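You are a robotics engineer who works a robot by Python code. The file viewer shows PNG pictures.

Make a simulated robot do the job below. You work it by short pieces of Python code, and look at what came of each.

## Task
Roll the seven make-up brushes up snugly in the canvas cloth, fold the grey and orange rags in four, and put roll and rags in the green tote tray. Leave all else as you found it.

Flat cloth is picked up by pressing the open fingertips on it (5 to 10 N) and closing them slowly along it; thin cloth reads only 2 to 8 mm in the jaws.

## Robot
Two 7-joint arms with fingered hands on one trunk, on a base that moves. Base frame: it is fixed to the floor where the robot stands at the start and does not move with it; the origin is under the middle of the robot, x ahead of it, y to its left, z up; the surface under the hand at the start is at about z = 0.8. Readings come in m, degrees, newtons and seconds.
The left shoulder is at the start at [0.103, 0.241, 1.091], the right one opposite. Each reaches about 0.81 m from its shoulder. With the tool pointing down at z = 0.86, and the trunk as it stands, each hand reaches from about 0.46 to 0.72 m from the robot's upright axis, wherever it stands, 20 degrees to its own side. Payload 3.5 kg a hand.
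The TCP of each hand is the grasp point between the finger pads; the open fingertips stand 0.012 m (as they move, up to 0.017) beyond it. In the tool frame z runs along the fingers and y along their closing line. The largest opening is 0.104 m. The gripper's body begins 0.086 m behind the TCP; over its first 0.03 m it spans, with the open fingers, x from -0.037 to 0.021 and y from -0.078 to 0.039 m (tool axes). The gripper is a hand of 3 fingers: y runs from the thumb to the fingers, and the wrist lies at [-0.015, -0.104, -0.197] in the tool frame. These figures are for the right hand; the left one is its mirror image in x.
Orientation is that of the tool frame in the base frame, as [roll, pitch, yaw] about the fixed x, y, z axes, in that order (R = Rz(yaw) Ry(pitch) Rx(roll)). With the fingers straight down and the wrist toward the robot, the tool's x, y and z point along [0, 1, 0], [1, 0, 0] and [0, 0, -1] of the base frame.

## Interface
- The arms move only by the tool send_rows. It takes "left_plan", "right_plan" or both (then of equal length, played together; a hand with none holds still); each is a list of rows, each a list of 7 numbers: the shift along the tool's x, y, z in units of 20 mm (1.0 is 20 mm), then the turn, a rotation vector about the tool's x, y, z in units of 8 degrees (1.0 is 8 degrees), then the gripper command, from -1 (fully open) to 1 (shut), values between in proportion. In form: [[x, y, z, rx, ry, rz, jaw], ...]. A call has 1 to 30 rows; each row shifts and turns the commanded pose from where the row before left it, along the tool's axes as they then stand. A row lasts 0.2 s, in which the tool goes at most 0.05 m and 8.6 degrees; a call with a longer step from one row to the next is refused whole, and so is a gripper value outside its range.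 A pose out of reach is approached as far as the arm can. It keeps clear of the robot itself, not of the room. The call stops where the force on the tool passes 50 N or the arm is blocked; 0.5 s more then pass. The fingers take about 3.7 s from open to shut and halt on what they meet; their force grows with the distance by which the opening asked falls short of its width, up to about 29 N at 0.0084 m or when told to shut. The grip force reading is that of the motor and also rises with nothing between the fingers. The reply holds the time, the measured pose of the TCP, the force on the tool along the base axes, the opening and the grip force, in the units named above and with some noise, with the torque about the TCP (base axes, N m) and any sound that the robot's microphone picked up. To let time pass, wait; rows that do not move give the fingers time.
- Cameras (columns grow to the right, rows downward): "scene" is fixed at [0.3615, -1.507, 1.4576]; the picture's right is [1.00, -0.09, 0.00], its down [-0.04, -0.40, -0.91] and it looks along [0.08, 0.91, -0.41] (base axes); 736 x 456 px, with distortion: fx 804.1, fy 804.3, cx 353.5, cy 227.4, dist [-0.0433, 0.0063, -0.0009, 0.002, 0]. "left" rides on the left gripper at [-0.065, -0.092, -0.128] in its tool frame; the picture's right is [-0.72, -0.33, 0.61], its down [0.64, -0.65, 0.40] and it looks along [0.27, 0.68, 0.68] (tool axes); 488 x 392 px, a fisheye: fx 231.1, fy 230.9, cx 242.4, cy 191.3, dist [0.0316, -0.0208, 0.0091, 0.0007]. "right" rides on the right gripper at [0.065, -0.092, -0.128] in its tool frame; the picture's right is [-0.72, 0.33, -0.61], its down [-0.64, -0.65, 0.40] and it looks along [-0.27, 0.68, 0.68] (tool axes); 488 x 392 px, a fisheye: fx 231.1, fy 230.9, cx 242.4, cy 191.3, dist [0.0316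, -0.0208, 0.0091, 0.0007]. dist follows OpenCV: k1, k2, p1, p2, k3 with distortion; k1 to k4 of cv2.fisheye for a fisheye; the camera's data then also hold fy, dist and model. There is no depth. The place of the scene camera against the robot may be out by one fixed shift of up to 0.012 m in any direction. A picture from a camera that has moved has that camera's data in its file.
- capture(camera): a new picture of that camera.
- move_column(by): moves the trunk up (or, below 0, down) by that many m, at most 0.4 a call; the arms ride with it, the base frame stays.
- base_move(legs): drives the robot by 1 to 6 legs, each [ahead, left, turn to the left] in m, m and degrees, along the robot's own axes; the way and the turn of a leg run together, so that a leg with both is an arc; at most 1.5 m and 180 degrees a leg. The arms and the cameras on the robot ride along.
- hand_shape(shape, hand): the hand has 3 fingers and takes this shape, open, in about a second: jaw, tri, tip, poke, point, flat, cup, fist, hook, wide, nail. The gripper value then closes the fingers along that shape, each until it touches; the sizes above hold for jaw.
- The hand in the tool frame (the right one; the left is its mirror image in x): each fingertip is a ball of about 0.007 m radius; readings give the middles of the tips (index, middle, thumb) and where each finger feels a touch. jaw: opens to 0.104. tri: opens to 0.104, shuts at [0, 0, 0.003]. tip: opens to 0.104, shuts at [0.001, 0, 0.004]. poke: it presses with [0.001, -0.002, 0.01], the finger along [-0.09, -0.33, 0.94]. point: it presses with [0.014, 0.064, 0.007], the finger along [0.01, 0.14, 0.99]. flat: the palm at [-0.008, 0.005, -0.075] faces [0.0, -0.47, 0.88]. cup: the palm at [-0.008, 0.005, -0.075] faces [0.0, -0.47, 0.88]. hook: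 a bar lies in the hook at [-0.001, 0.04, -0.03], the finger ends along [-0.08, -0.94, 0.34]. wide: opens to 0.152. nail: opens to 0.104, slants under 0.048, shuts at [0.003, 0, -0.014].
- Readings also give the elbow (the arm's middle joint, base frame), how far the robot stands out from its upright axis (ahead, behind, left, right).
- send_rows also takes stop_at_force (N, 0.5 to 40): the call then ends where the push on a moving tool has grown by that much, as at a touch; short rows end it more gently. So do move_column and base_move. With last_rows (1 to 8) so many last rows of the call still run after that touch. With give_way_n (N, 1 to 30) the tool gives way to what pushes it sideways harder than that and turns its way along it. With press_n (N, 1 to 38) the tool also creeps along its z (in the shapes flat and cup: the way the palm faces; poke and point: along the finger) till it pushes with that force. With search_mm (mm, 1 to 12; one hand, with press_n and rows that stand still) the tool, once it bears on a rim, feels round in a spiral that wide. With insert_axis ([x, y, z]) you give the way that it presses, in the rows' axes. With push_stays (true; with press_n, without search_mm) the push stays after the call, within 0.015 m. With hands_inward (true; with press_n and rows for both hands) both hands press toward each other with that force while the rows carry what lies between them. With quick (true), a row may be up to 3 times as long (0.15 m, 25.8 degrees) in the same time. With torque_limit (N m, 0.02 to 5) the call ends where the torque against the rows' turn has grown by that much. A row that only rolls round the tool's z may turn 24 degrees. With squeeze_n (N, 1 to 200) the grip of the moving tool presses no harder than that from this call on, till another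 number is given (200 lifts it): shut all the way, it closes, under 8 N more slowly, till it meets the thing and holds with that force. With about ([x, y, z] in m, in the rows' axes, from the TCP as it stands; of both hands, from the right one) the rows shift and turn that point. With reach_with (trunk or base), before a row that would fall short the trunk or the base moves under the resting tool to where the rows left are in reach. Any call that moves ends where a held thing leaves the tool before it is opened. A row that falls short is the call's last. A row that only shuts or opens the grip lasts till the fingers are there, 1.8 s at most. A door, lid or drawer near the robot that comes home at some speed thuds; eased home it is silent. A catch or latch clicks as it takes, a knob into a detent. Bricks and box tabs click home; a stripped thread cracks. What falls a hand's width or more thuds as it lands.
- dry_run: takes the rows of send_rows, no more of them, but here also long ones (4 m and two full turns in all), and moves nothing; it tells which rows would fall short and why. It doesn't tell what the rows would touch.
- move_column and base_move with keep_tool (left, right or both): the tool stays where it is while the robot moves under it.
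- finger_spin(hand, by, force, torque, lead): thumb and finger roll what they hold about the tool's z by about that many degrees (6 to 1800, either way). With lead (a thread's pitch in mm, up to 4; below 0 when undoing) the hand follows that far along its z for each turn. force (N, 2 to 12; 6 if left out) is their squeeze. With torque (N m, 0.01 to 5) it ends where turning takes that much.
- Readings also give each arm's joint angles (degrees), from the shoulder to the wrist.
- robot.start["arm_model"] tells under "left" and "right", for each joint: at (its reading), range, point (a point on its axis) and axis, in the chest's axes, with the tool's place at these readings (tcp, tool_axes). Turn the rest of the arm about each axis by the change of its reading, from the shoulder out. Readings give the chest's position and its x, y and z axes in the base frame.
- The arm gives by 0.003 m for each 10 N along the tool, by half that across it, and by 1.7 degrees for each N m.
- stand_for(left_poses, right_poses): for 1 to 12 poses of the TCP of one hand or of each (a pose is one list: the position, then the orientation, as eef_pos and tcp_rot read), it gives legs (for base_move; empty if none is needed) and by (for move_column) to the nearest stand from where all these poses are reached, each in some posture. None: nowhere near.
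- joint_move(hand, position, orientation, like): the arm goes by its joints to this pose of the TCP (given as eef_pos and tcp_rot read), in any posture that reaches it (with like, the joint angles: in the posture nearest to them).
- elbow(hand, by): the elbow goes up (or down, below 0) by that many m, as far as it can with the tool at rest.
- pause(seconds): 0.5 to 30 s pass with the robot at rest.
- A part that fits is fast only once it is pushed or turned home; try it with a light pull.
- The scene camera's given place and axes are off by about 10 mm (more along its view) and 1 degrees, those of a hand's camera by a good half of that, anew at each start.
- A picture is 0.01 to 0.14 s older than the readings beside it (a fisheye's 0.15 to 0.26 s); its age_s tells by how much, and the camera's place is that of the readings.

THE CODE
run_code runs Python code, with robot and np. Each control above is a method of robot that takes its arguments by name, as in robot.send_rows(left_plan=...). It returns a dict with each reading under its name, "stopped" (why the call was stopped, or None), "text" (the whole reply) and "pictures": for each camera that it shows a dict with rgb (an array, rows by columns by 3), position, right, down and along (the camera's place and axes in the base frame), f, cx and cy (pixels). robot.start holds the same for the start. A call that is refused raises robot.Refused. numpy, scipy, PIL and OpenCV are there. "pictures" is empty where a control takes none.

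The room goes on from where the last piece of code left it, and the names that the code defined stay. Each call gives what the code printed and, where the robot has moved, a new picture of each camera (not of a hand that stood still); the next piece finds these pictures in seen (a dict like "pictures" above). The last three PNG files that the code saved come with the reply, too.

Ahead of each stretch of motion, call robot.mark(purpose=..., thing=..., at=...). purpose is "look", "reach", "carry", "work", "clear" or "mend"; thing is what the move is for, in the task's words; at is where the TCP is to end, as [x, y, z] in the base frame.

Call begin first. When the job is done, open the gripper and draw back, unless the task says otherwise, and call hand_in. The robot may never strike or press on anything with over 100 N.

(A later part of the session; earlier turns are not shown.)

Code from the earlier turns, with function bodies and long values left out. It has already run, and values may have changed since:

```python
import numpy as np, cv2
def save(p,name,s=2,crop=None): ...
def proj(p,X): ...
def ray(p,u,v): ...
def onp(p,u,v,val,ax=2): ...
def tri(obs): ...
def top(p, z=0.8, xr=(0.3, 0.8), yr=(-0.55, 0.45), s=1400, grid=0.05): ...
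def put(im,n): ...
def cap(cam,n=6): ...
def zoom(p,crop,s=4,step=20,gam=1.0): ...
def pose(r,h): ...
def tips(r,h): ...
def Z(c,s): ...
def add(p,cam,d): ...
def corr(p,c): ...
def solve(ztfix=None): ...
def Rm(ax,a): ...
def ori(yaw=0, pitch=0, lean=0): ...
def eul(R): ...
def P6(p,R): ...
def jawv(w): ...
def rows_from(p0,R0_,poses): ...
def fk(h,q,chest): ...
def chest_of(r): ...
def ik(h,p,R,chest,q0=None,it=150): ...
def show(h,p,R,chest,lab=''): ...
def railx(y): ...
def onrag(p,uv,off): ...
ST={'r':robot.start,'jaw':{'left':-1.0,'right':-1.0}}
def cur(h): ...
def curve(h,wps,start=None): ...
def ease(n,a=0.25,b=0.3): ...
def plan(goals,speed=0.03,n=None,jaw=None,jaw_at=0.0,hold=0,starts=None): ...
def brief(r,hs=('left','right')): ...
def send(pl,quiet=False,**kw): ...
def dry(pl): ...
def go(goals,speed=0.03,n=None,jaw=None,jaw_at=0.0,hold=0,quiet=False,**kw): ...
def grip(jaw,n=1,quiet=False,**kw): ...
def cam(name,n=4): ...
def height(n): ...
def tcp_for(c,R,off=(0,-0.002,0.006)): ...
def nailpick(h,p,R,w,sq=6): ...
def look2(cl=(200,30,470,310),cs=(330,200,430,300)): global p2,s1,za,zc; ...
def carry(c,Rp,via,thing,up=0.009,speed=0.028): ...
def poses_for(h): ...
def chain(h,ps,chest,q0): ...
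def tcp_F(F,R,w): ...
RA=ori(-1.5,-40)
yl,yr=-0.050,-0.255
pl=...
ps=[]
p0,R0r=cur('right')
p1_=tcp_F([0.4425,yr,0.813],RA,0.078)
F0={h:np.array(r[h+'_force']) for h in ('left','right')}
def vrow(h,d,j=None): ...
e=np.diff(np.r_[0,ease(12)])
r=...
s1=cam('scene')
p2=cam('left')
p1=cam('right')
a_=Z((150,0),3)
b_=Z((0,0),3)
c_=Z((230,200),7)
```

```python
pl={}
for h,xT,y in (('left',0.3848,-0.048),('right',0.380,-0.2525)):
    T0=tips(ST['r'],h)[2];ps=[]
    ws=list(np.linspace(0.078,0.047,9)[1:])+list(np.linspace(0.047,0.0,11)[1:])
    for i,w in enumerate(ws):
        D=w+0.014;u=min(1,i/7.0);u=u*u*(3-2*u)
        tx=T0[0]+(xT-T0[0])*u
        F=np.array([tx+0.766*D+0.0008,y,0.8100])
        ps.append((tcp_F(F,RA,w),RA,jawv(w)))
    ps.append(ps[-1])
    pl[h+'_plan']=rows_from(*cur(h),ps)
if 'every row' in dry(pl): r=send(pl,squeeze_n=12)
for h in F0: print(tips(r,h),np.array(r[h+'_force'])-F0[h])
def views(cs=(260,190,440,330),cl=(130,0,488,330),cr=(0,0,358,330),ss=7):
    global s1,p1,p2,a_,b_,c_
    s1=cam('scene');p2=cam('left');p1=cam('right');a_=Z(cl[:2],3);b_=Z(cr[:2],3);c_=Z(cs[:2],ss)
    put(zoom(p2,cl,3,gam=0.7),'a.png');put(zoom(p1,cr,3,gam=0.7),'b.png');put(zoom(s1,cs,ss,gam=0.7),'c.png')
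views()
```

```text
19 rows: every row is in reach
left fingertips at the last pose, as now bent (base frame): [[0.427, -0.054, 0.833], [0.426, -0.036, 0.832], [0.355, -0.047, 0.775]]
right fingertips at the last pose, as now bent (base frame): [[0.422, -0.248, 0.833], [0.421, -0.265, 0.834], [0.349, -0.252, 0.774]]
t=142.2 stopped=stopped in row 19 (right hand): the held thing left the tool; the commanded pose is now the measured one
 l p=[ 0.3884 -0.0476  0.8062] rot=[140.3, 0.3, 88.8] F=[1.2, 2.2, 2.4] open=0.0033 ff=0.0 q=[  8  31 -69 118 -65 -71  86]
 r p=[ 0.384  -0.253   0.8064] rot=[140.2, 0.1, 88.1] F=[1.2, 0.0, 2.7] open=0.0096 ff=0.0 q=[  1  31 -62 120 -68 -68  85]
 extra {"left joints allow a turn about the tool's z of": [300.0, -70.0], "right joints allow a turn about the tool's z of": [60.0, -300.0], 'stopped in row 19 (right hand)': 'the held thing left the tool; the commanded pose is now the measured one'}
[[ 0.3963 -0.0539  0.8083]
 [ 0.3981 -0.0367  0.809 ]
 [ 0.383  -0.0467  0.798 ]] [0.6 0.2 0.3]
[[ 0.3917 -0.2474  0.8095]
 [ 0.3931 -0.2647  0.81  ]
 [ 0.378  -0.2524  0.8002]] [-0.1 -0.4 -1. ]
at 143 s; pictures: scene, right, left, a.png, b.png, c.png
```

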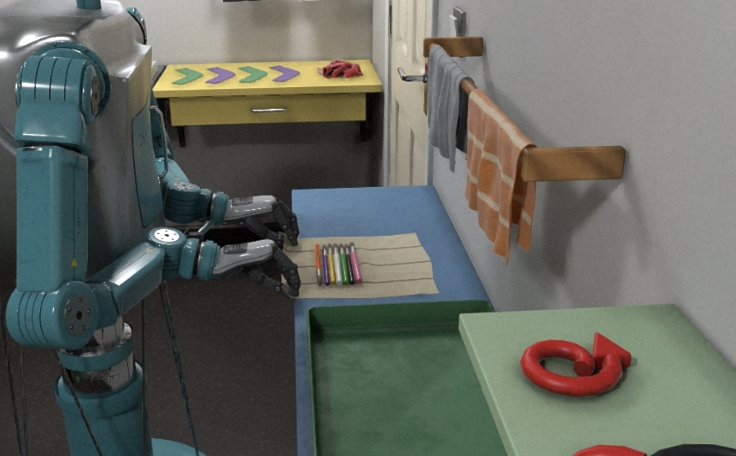

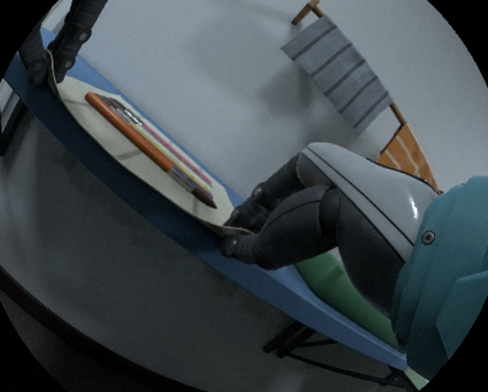

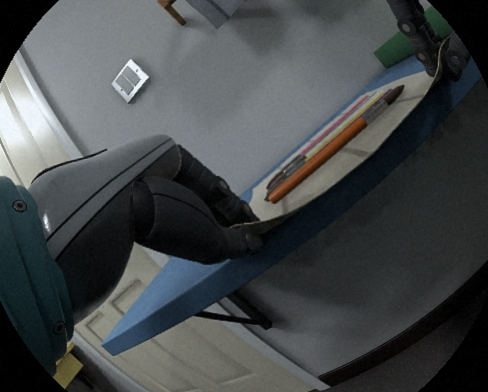

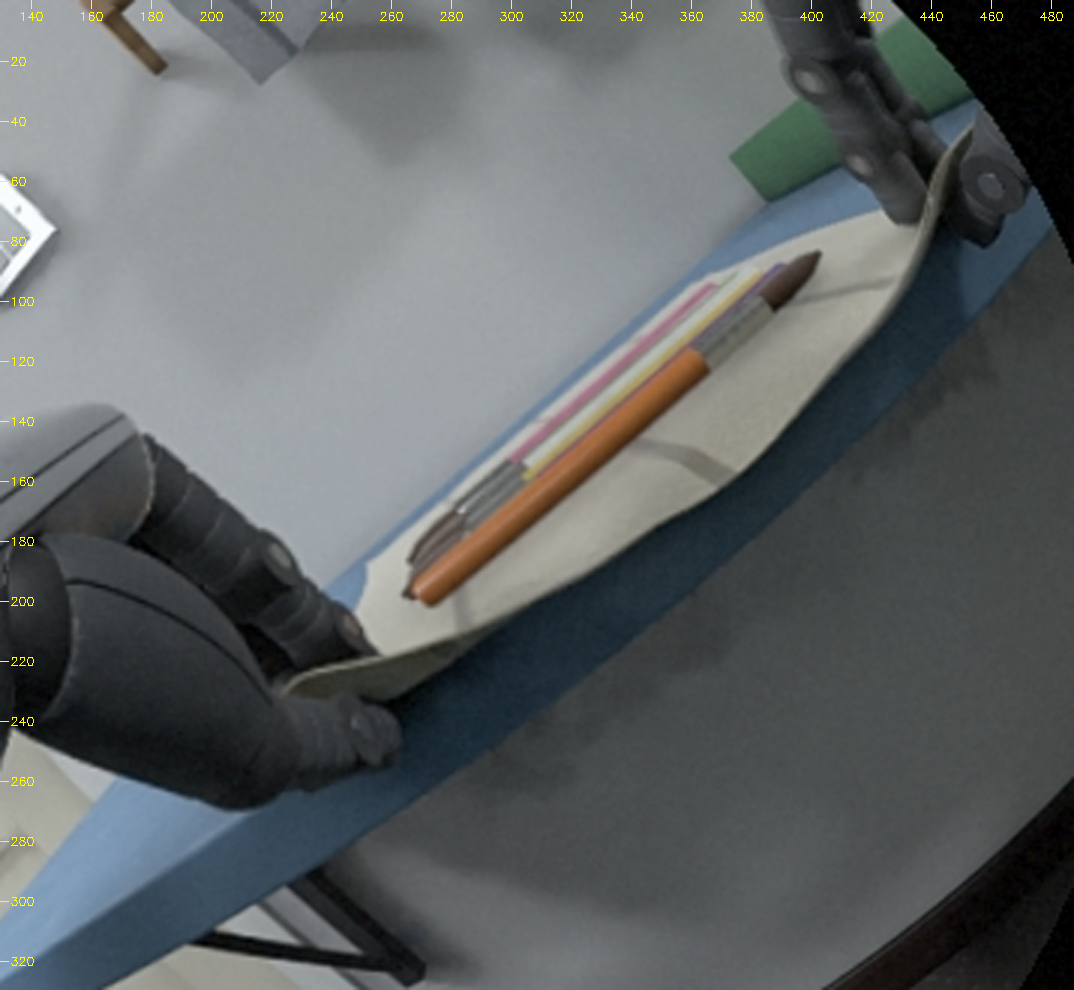

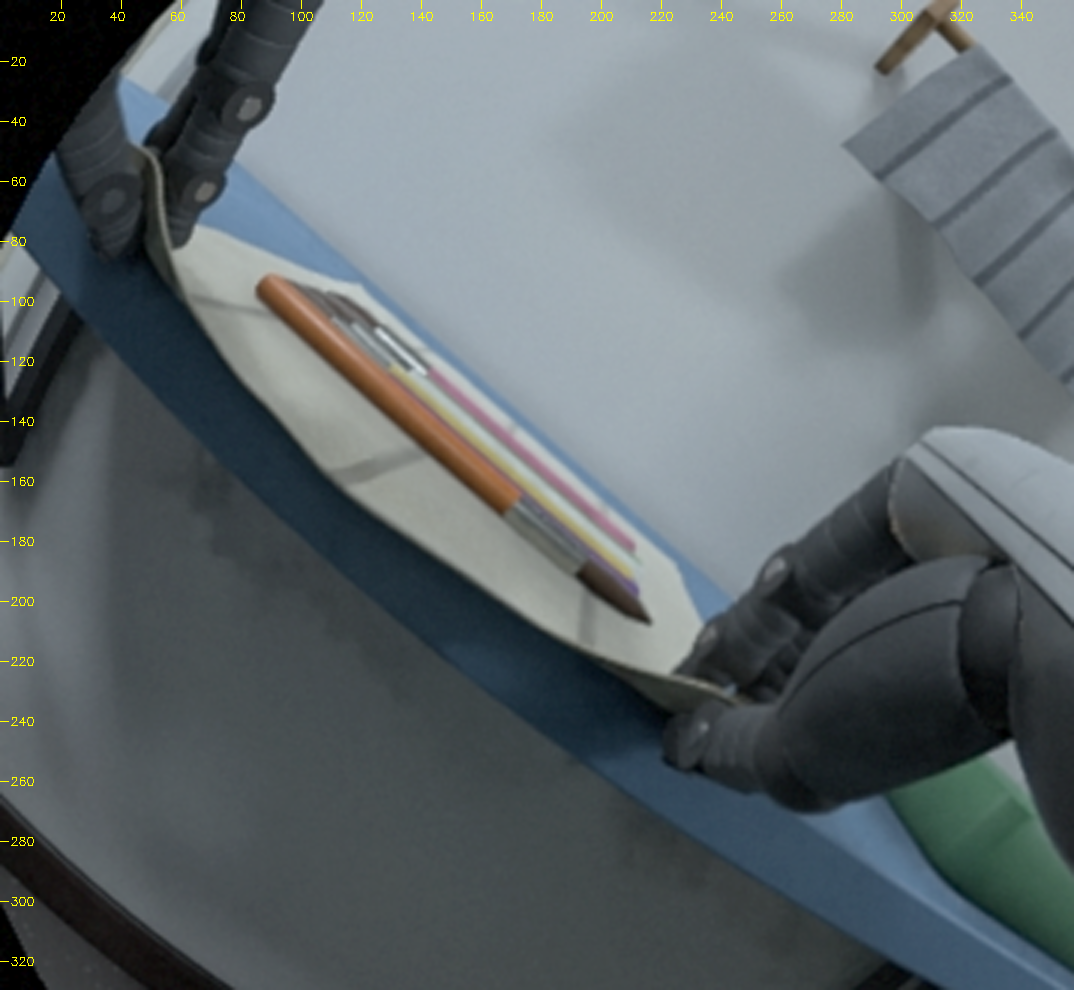

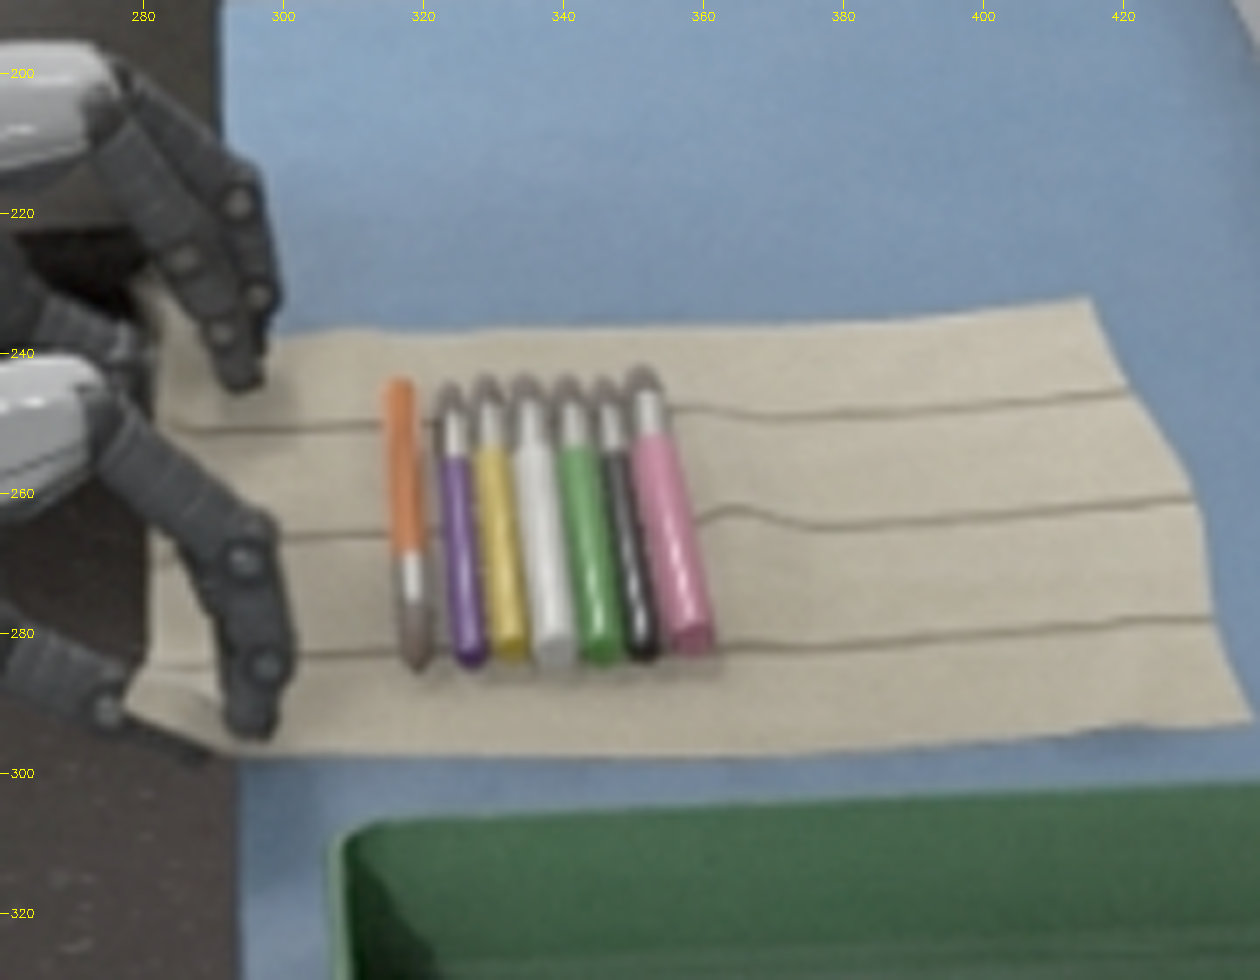

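```python
r=grip({'left':1.0,'right':1.0},n=2,squeeze_n=12)
PP={h:cur(h)[0]+cur(h)[1]@[0,0,0.003] for h in F0};print(PP)
xm=(PP['left'][0]+PP['right'][0])/2
def flap(pts,n,**kw):
    g={}
    for h in PP:
        g[h]=[]
        for (x,z,pt) in pts:
            R=ori(-1.5,pt);g[h].append((np.array([x+PP[h][0]-xm,PP[h][1],z])-R@[0,0,0.003],R))
    pl=plan(g,n=n)
    if 'every row' in dry(pl): return send(pl,**kw)
if min(r['left_finger_force'],r['right_finger_force'])>3:
    r=flap([(0.393,0.822,-40),(0.408,0.842,-37),(0.424,0.869,-35)],14)
views()
```

```text
t=145.8 stopped=None
 l p=[ 0.3887 -0.0483  0.8093] rot=[140.0, 0.3, 88.8] F=[1.1, 1.3, 8.0] open=0.0000 ff=5.4 q=[  9  31 -69 119 -65 -71  86]
 r p=[ 0.3843 -0.2524  0.8096] rot=[139.8, 0.1, 88.2] F=[2.1, 0.8, 7.5] open=0.0000 ff=12.3 q=[  1  31 -62 120 -68 -68  85]
 extra {'left_mean force': [0.38, 1.48, 7.74], 'left_touch': [None, [0.0166, 0.0013, 0.0123], None], 'right_mean force': [2.17, 0.76, 7.46], "left joints allow a turn about the tool's z of": [300.0, -70.0], "right joints allow a turn about the tool's z of": [60.0, -300.0]}
{'left': array([ 0.3906, -0.0484,  0.807 ]), 'right': array([ 0.3862, -0.2525,  0.8073])}
14 rows: every row is in reach
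left fingertips at the last pose, as now bent (base frame): [[0.428, -0.056, 0.866], [0.43, -0.036, 0.866], [0.422, -0.046, 0.861]]
right fingertips at the last pose, as now bent (base frame): [[0.424, -0.245, 0.865], [0.425, -0.265, 0.866], [0.418, -0.255, 0.863]]
t=149.2 stopped=None
 l p=[ 0.4251 -0.048   0.8684] rot=[145.5, 0.1, 88.4] F=[0.5, 1.2, 1.7] open=0.0000 ff=11.9 q=[ 16  30 -63 130 -45 -76  69]
 r p=[ 0.4205 -0.2529  0.8676] rot=[145.2, 0.2, 88.6] F=[1.0, 0.4, 1.4] open=0.0000 ff=11.9 q=[  8  29 -56 131 -48 -73  66]
 extra {"left joints allow a turn about the tool's z of": [330.0, -60.0], "right joints allow a turn about the tool's z of": [60.0, -330.0]}
at 150 s; pictures: scene, right, left, a.png, b.png, c.png
```

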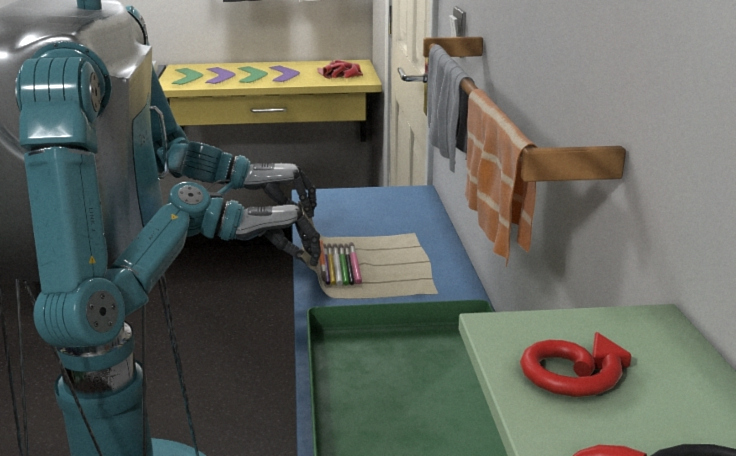

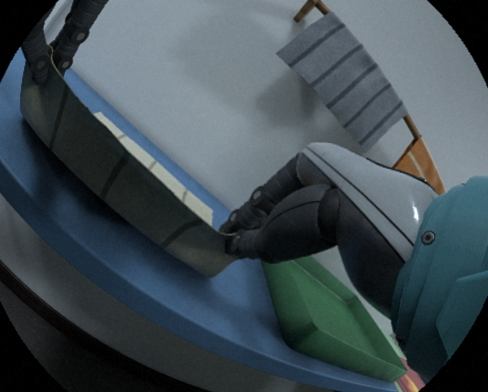

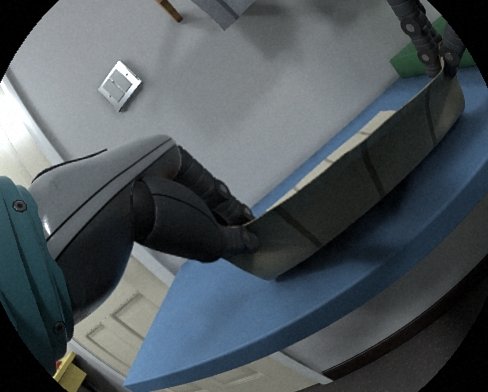

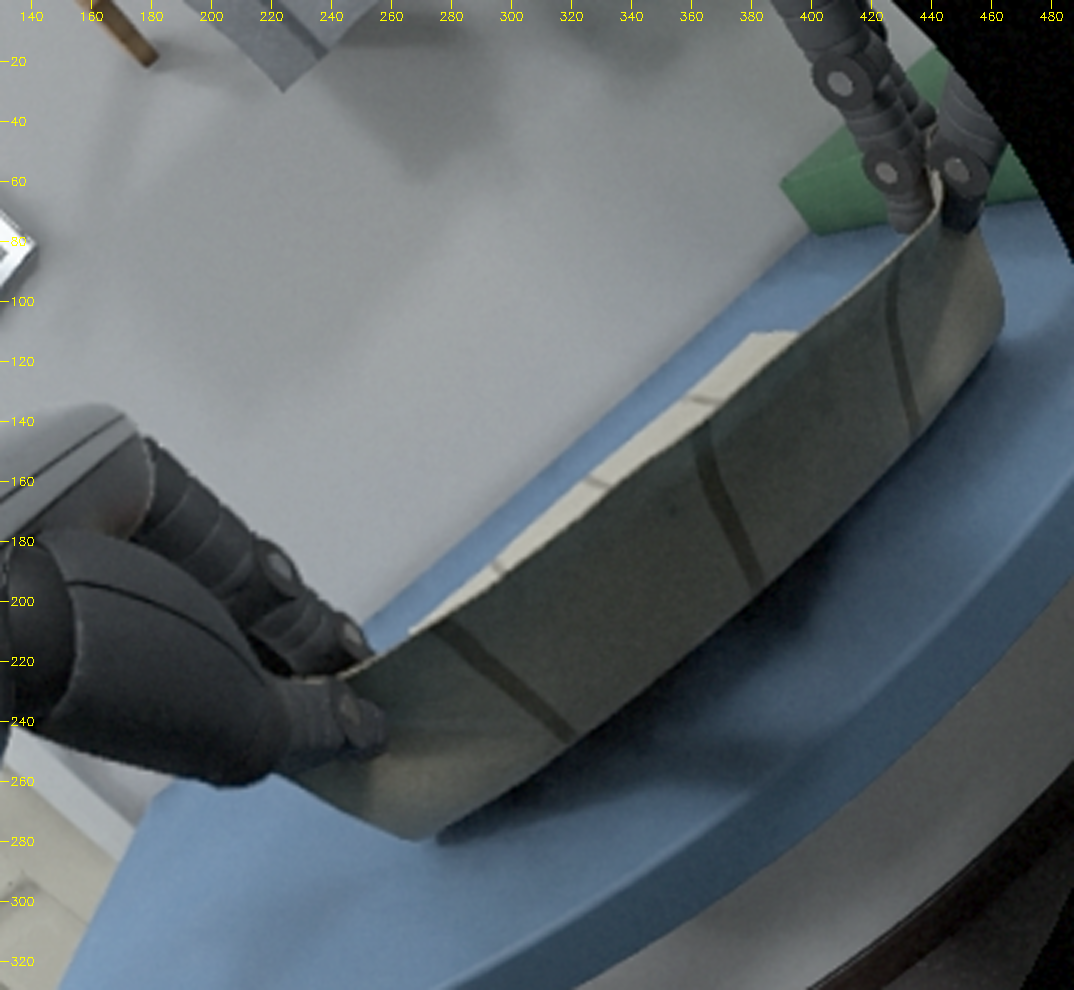

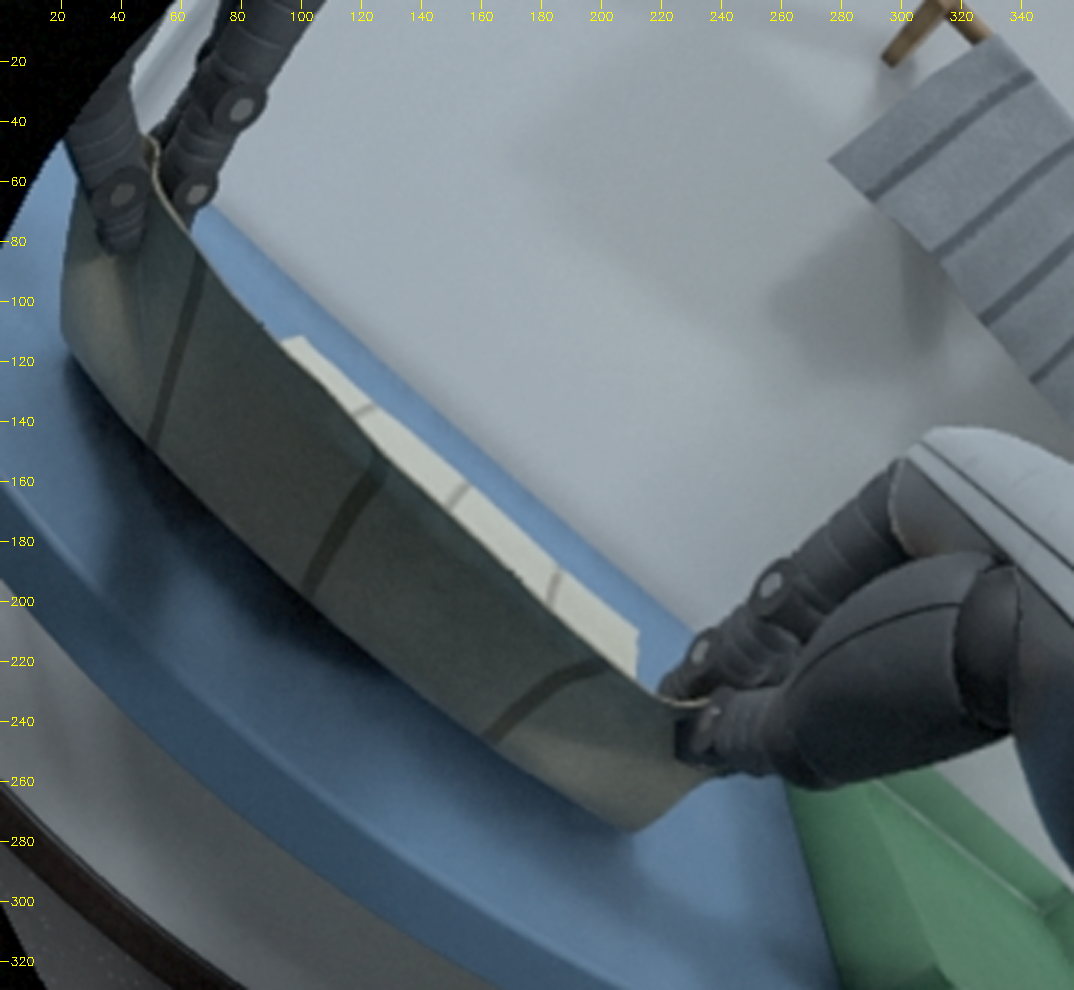

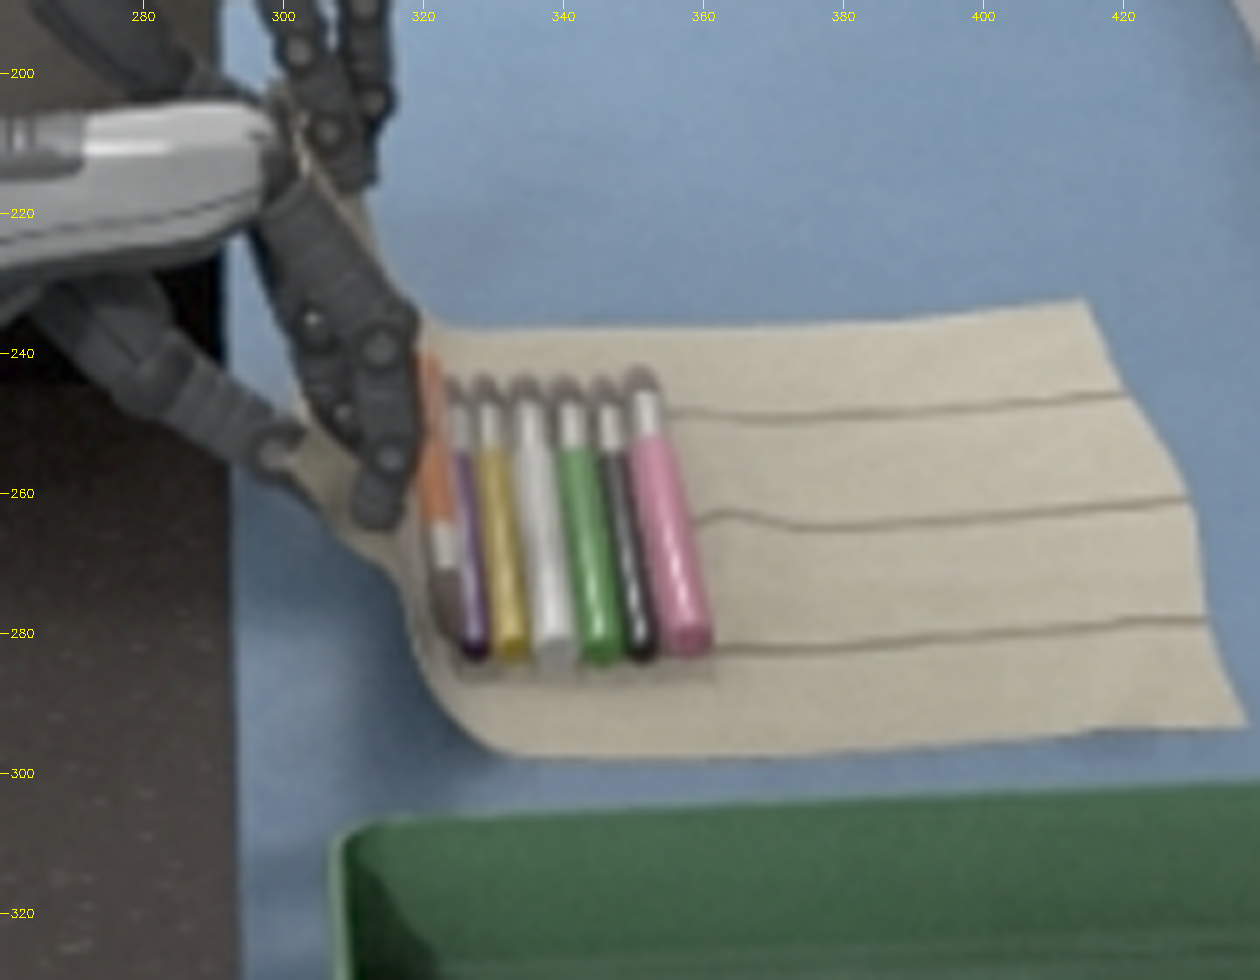

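```python
r=flap([(0.442,0.893,-25)],9)
views()
```

```text
9 rows: every row is in reach
left fingertips at the last pose, as now bent (base frame): [[0.447, -0.054, 0.893], [0.447, -0.037, 0.892], [0.439, -0.046, 0.891]]
right fingertips at the last pose, as now bent (base frame): [[0.441, -0.245, 0.893], [0.443, -0.265, 0.893], [0.435, -0.255, 0.891]]
t=155.1 stopped=None
 l p=[ 0.4419 -0.0481  0.8956] rot=[154.5, -0.1, 88.3] F=[0.3, 0.8, 1.3] open=0.0000 ff=11.9 q=[ 23  26 -57 133 -26 -85  57]
 r p=[ 0.4381 -0.2528  0.8959] rot=[155.3, -0.5, 88.2] F=[1.0, 0.8, 1.2] open=0.0000 ff=11.9 q=[ 16  25 -50 136 -28 -85  54]
 extra {"left joints allow a turn about the tool's z of": [320.0, -60.0], "right joints allow a turn about the tool's z of": [50.0, -330.0]}
at 156 s; pictures: scene, right, left, a.png, b.png, c.png
```

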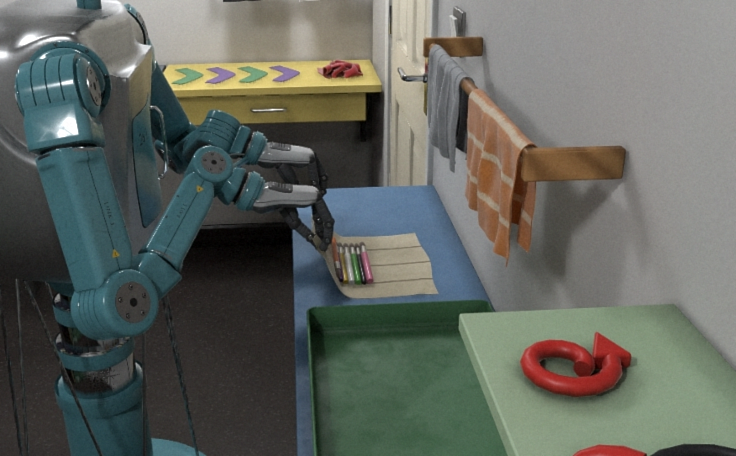

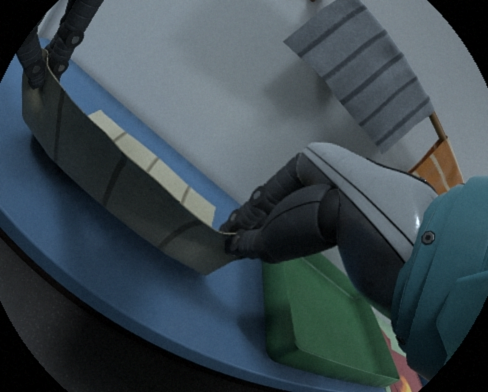

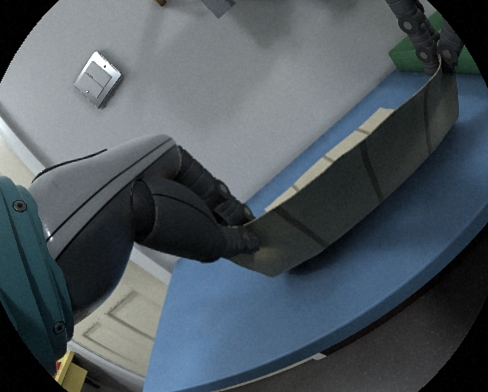

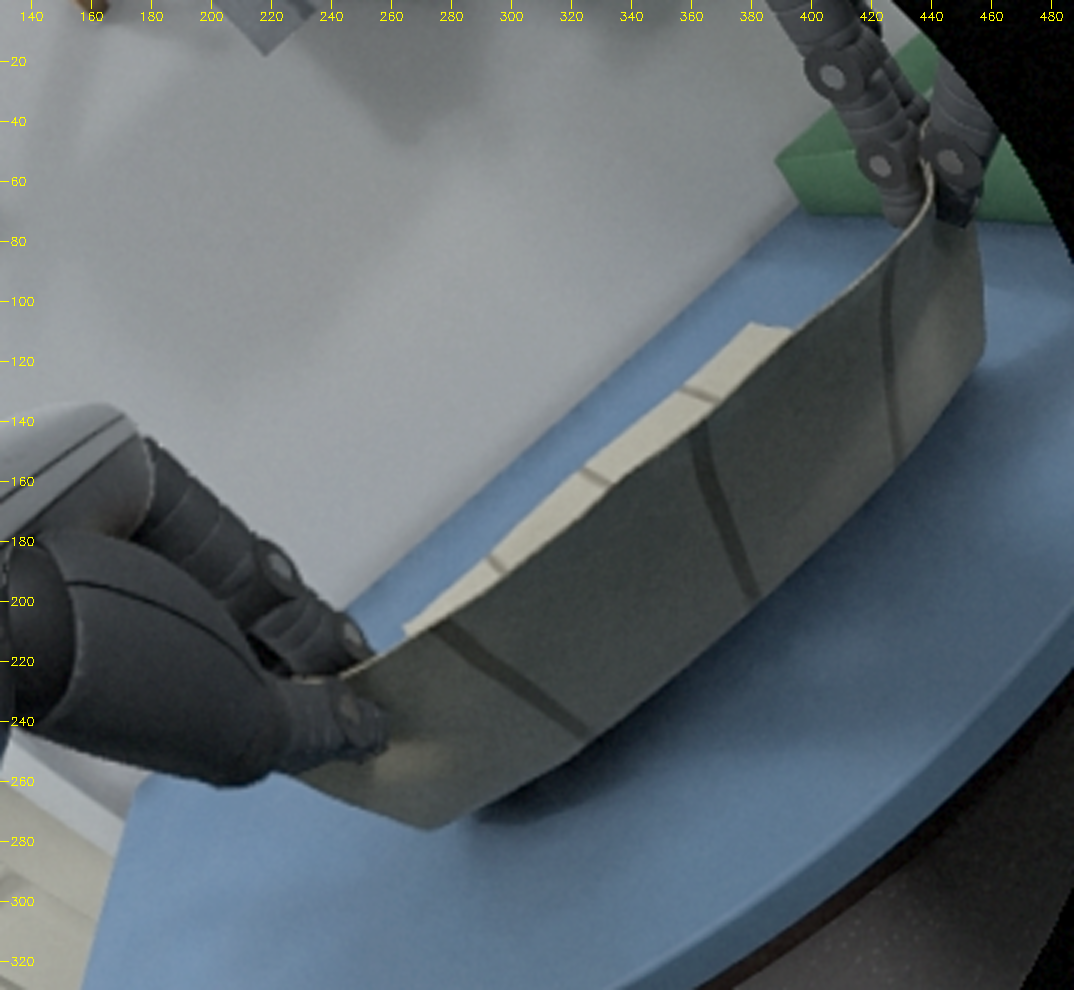

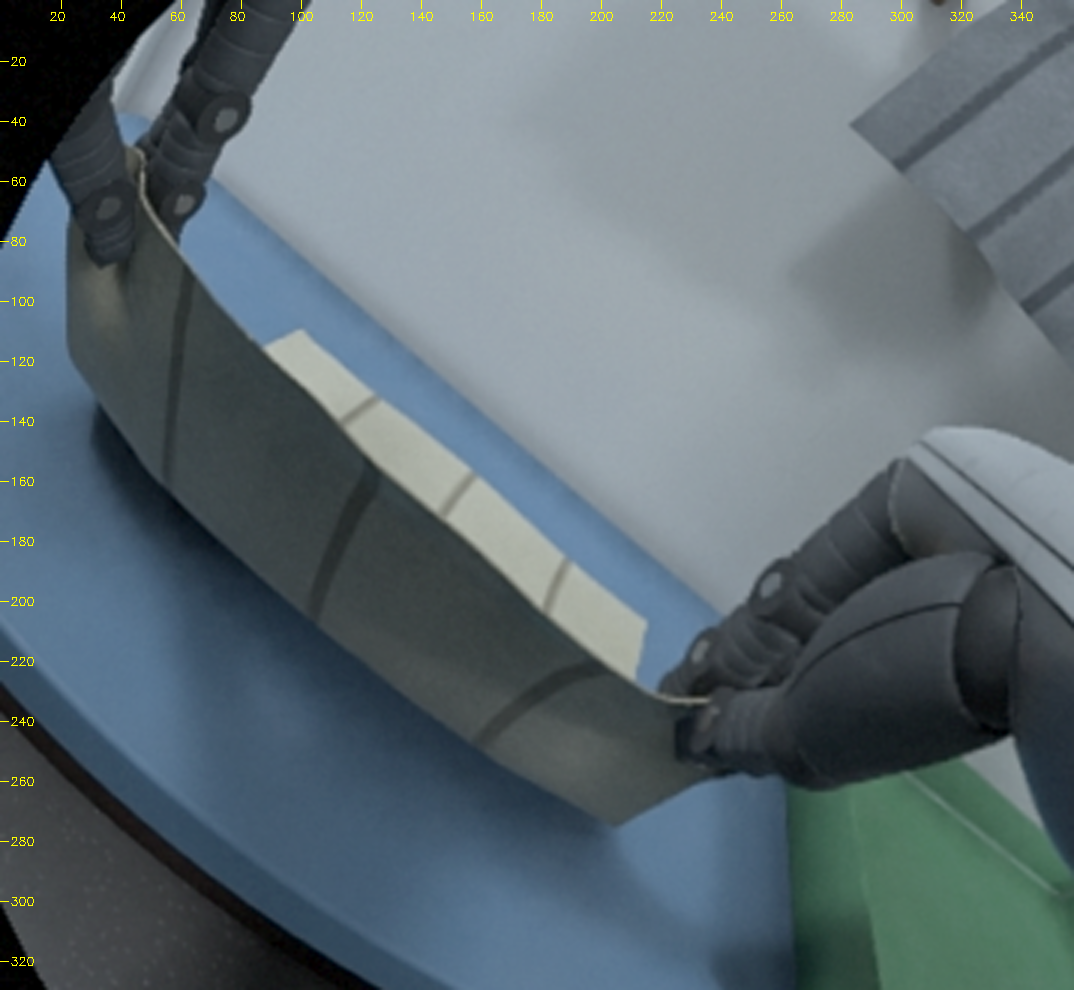

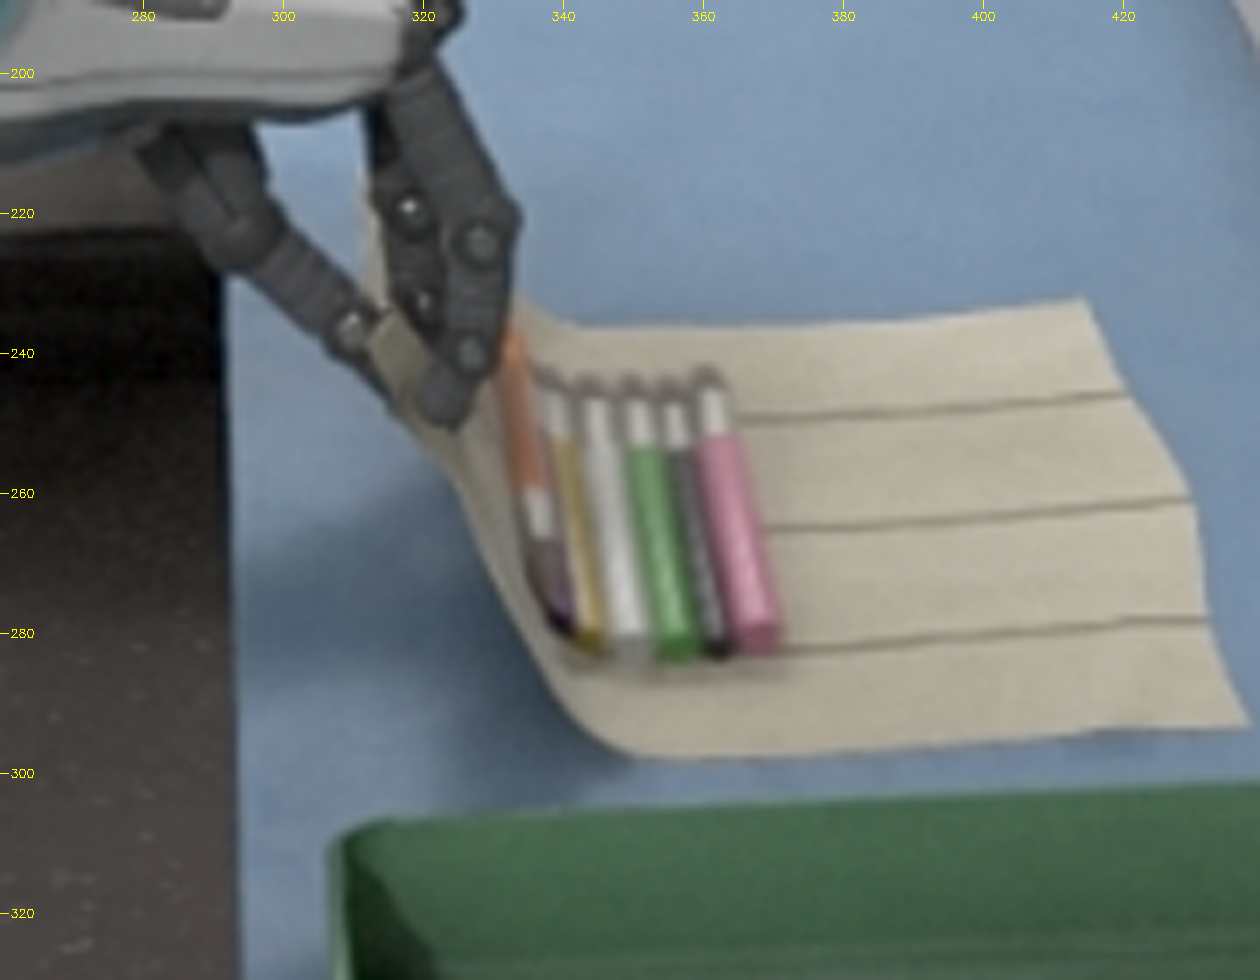

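```python
r=flap([(0.475,0.895,-5),(0.508,0.875,12),(0.528,0.842,22)],16)
views(cl=(130,0,488,330))
```

```text
16 rows: every row is in reach
left fingertips at the last pose, as now bent (base frame): [[0.533, -0.054, 0.84], [0.533, -0.037, 0.839], [0.526, -0.046, 0.844]]
right fingertips at the last pose, as now bent (base frame): [[0.527, -0.245, 0.841], [0.528, -0.265, 0.839], [0.522, -0.255, 0.844]]
t=160.8 stopped=None
 l p=[ 0.5311 -0.048   0.8443] rot=[-157.6, 0.1, 88.7] F=[-0.8, -1.7, -1.5] open=0.0000 ff=12.2 q=[ 53  12 -46  83  30 -97  41]
 r p=[ 0.5274 -0.2527  0.8449] rot=[-158.1, 0.1, 88.7] F=[1.2, 0.6, -0.8] open=0.0000 ff=11.8 q=[  49   13  -39   87   26 -100   39]
 extra {"left joints allow a turn about the tool's z of": [90.0, -80.0], "right joints allow a turn about the tool's z of": [80.0, -90.0]}
at 161 s; pictures: scene, right, left, a.png, b.png, c.png
```

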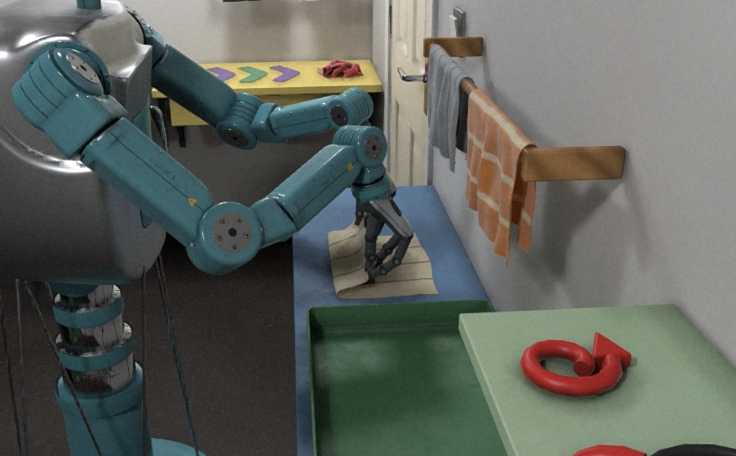

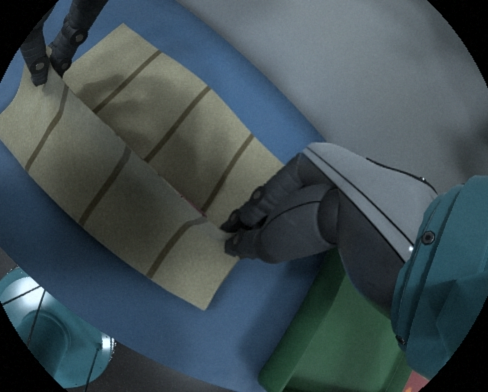

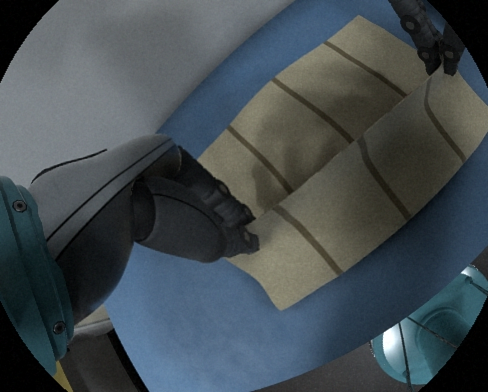

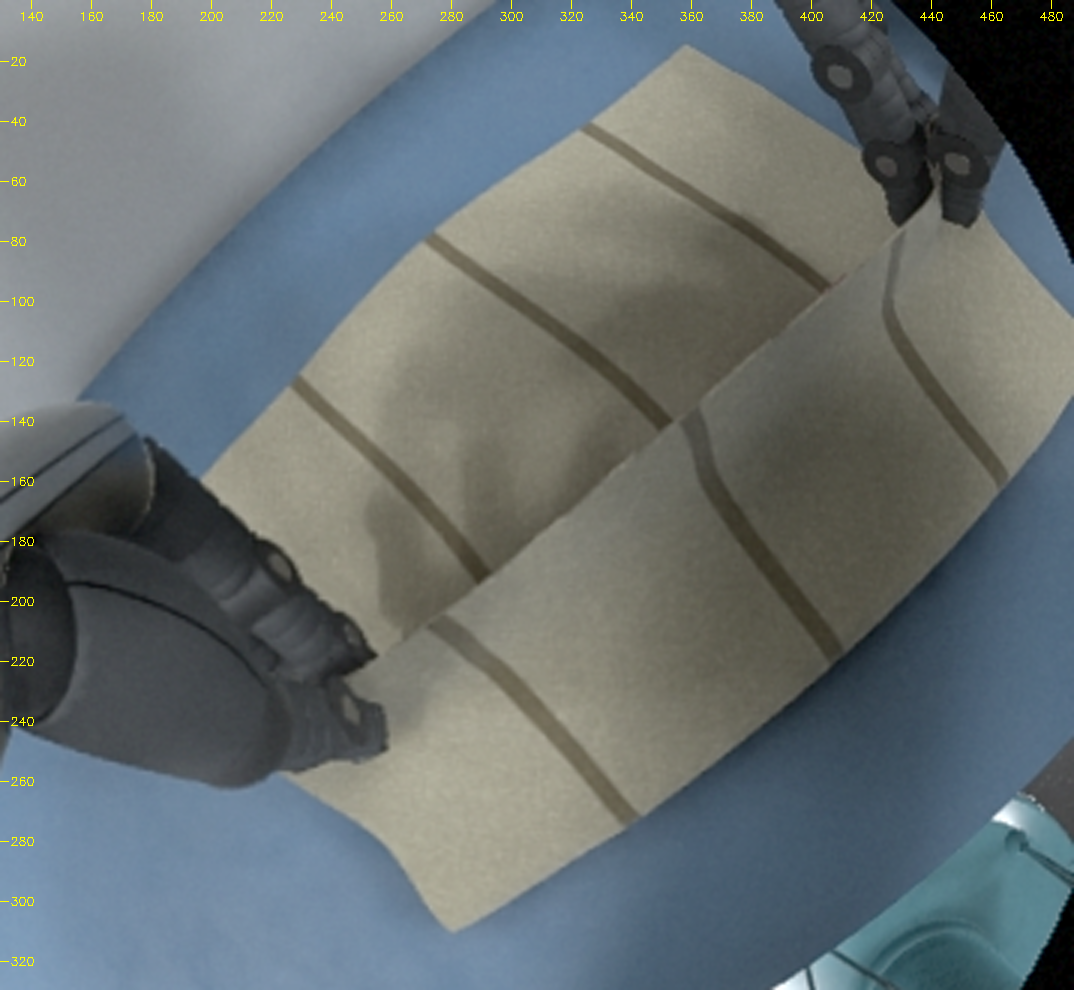

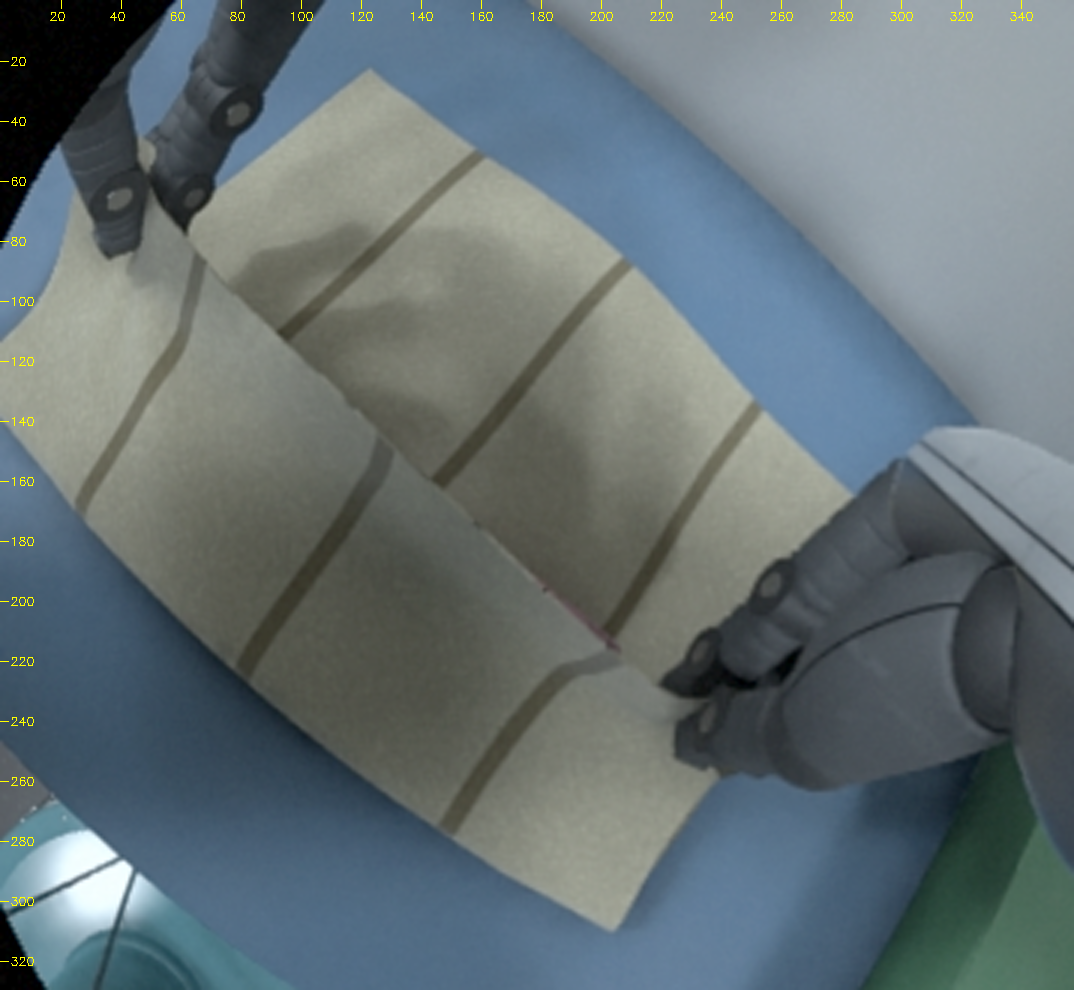

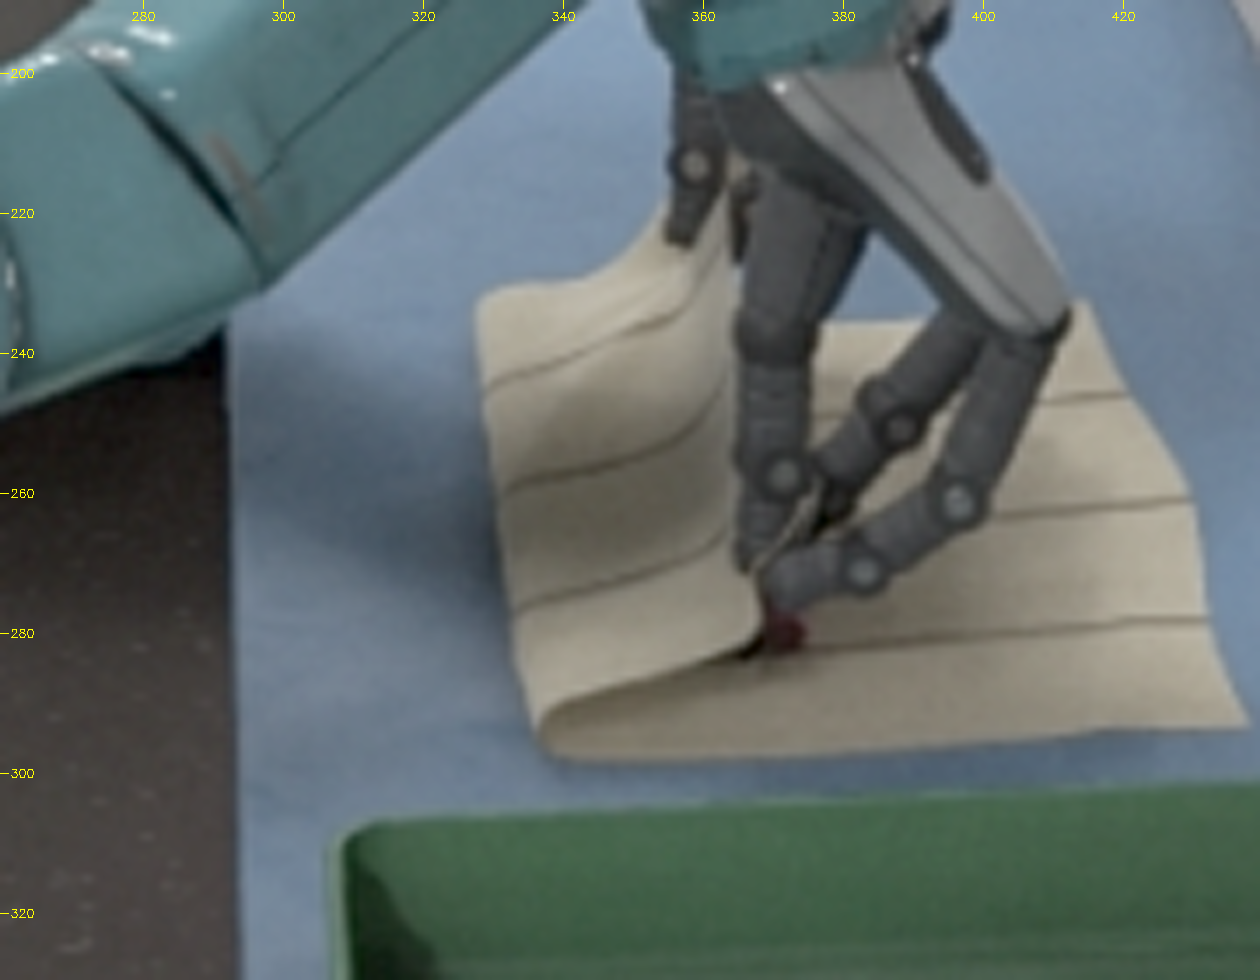

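```python
r=flap([(0.538,0.828,24)],4,quiet=True)
robot.mark(purpose='clear',thing='canvas cloth',at=[0.555,-0.05,0.85])
r=grip({'left':jawv(0.022),'right':jawv(0.022)},n=1,quiet=True)
g={}
for h,sg in (('left',1),('right',-1)):
    p,R=cur(h);g[h]=[(p+[0.016,sg*0.002,0.002],R),(p+[0.026,-sg*0.002,0.022],ori(-1.5,18,sg*2))]
r=go(g,n=6,jaw={'left':jawv(0.045),'right':jawv(0.045)})
views()
```

```text
4 rows: every row is in reach
left fingertips at the last pose, as now bent (base frame): [[0.543, -0.054, 0.826], [0.543, -0.037, 0.825], [0.536, -0.046, 0.83]]
right fingertips at the last pose, as now bent (base frame): [[0.537, -0.245, 0.827], [0.538, -0.265, 0.825], [0.531, -0.254, 0.83]]
t=164.9 stopped=None
 l p=[ 0.5674 -0.0498  0.8523] rot=[-161.8, 1.9, 89.1] F=[0.0, -0.4, -1.6] open=0.0444 ff=0.0 q=[ 58  12 -48  77  32 -90  41]
 r p=[ 0.5636 -0.2509  0.8524] rot=[-162.0, -1.9, 87.7] F=[1.0, 0.2, -2.0] open=0.0444 ff=0.1 q=[ 53  13 -41  81  27 -93  40]
 extra {"left joints allow a turn about the tool's z of": [80.0, -70.0], "right joints allow a turn about the tool's z of": [70.0, -80.0]}
at 165 s; pictures: scene, right, left, a.png, b.png, c.png
```

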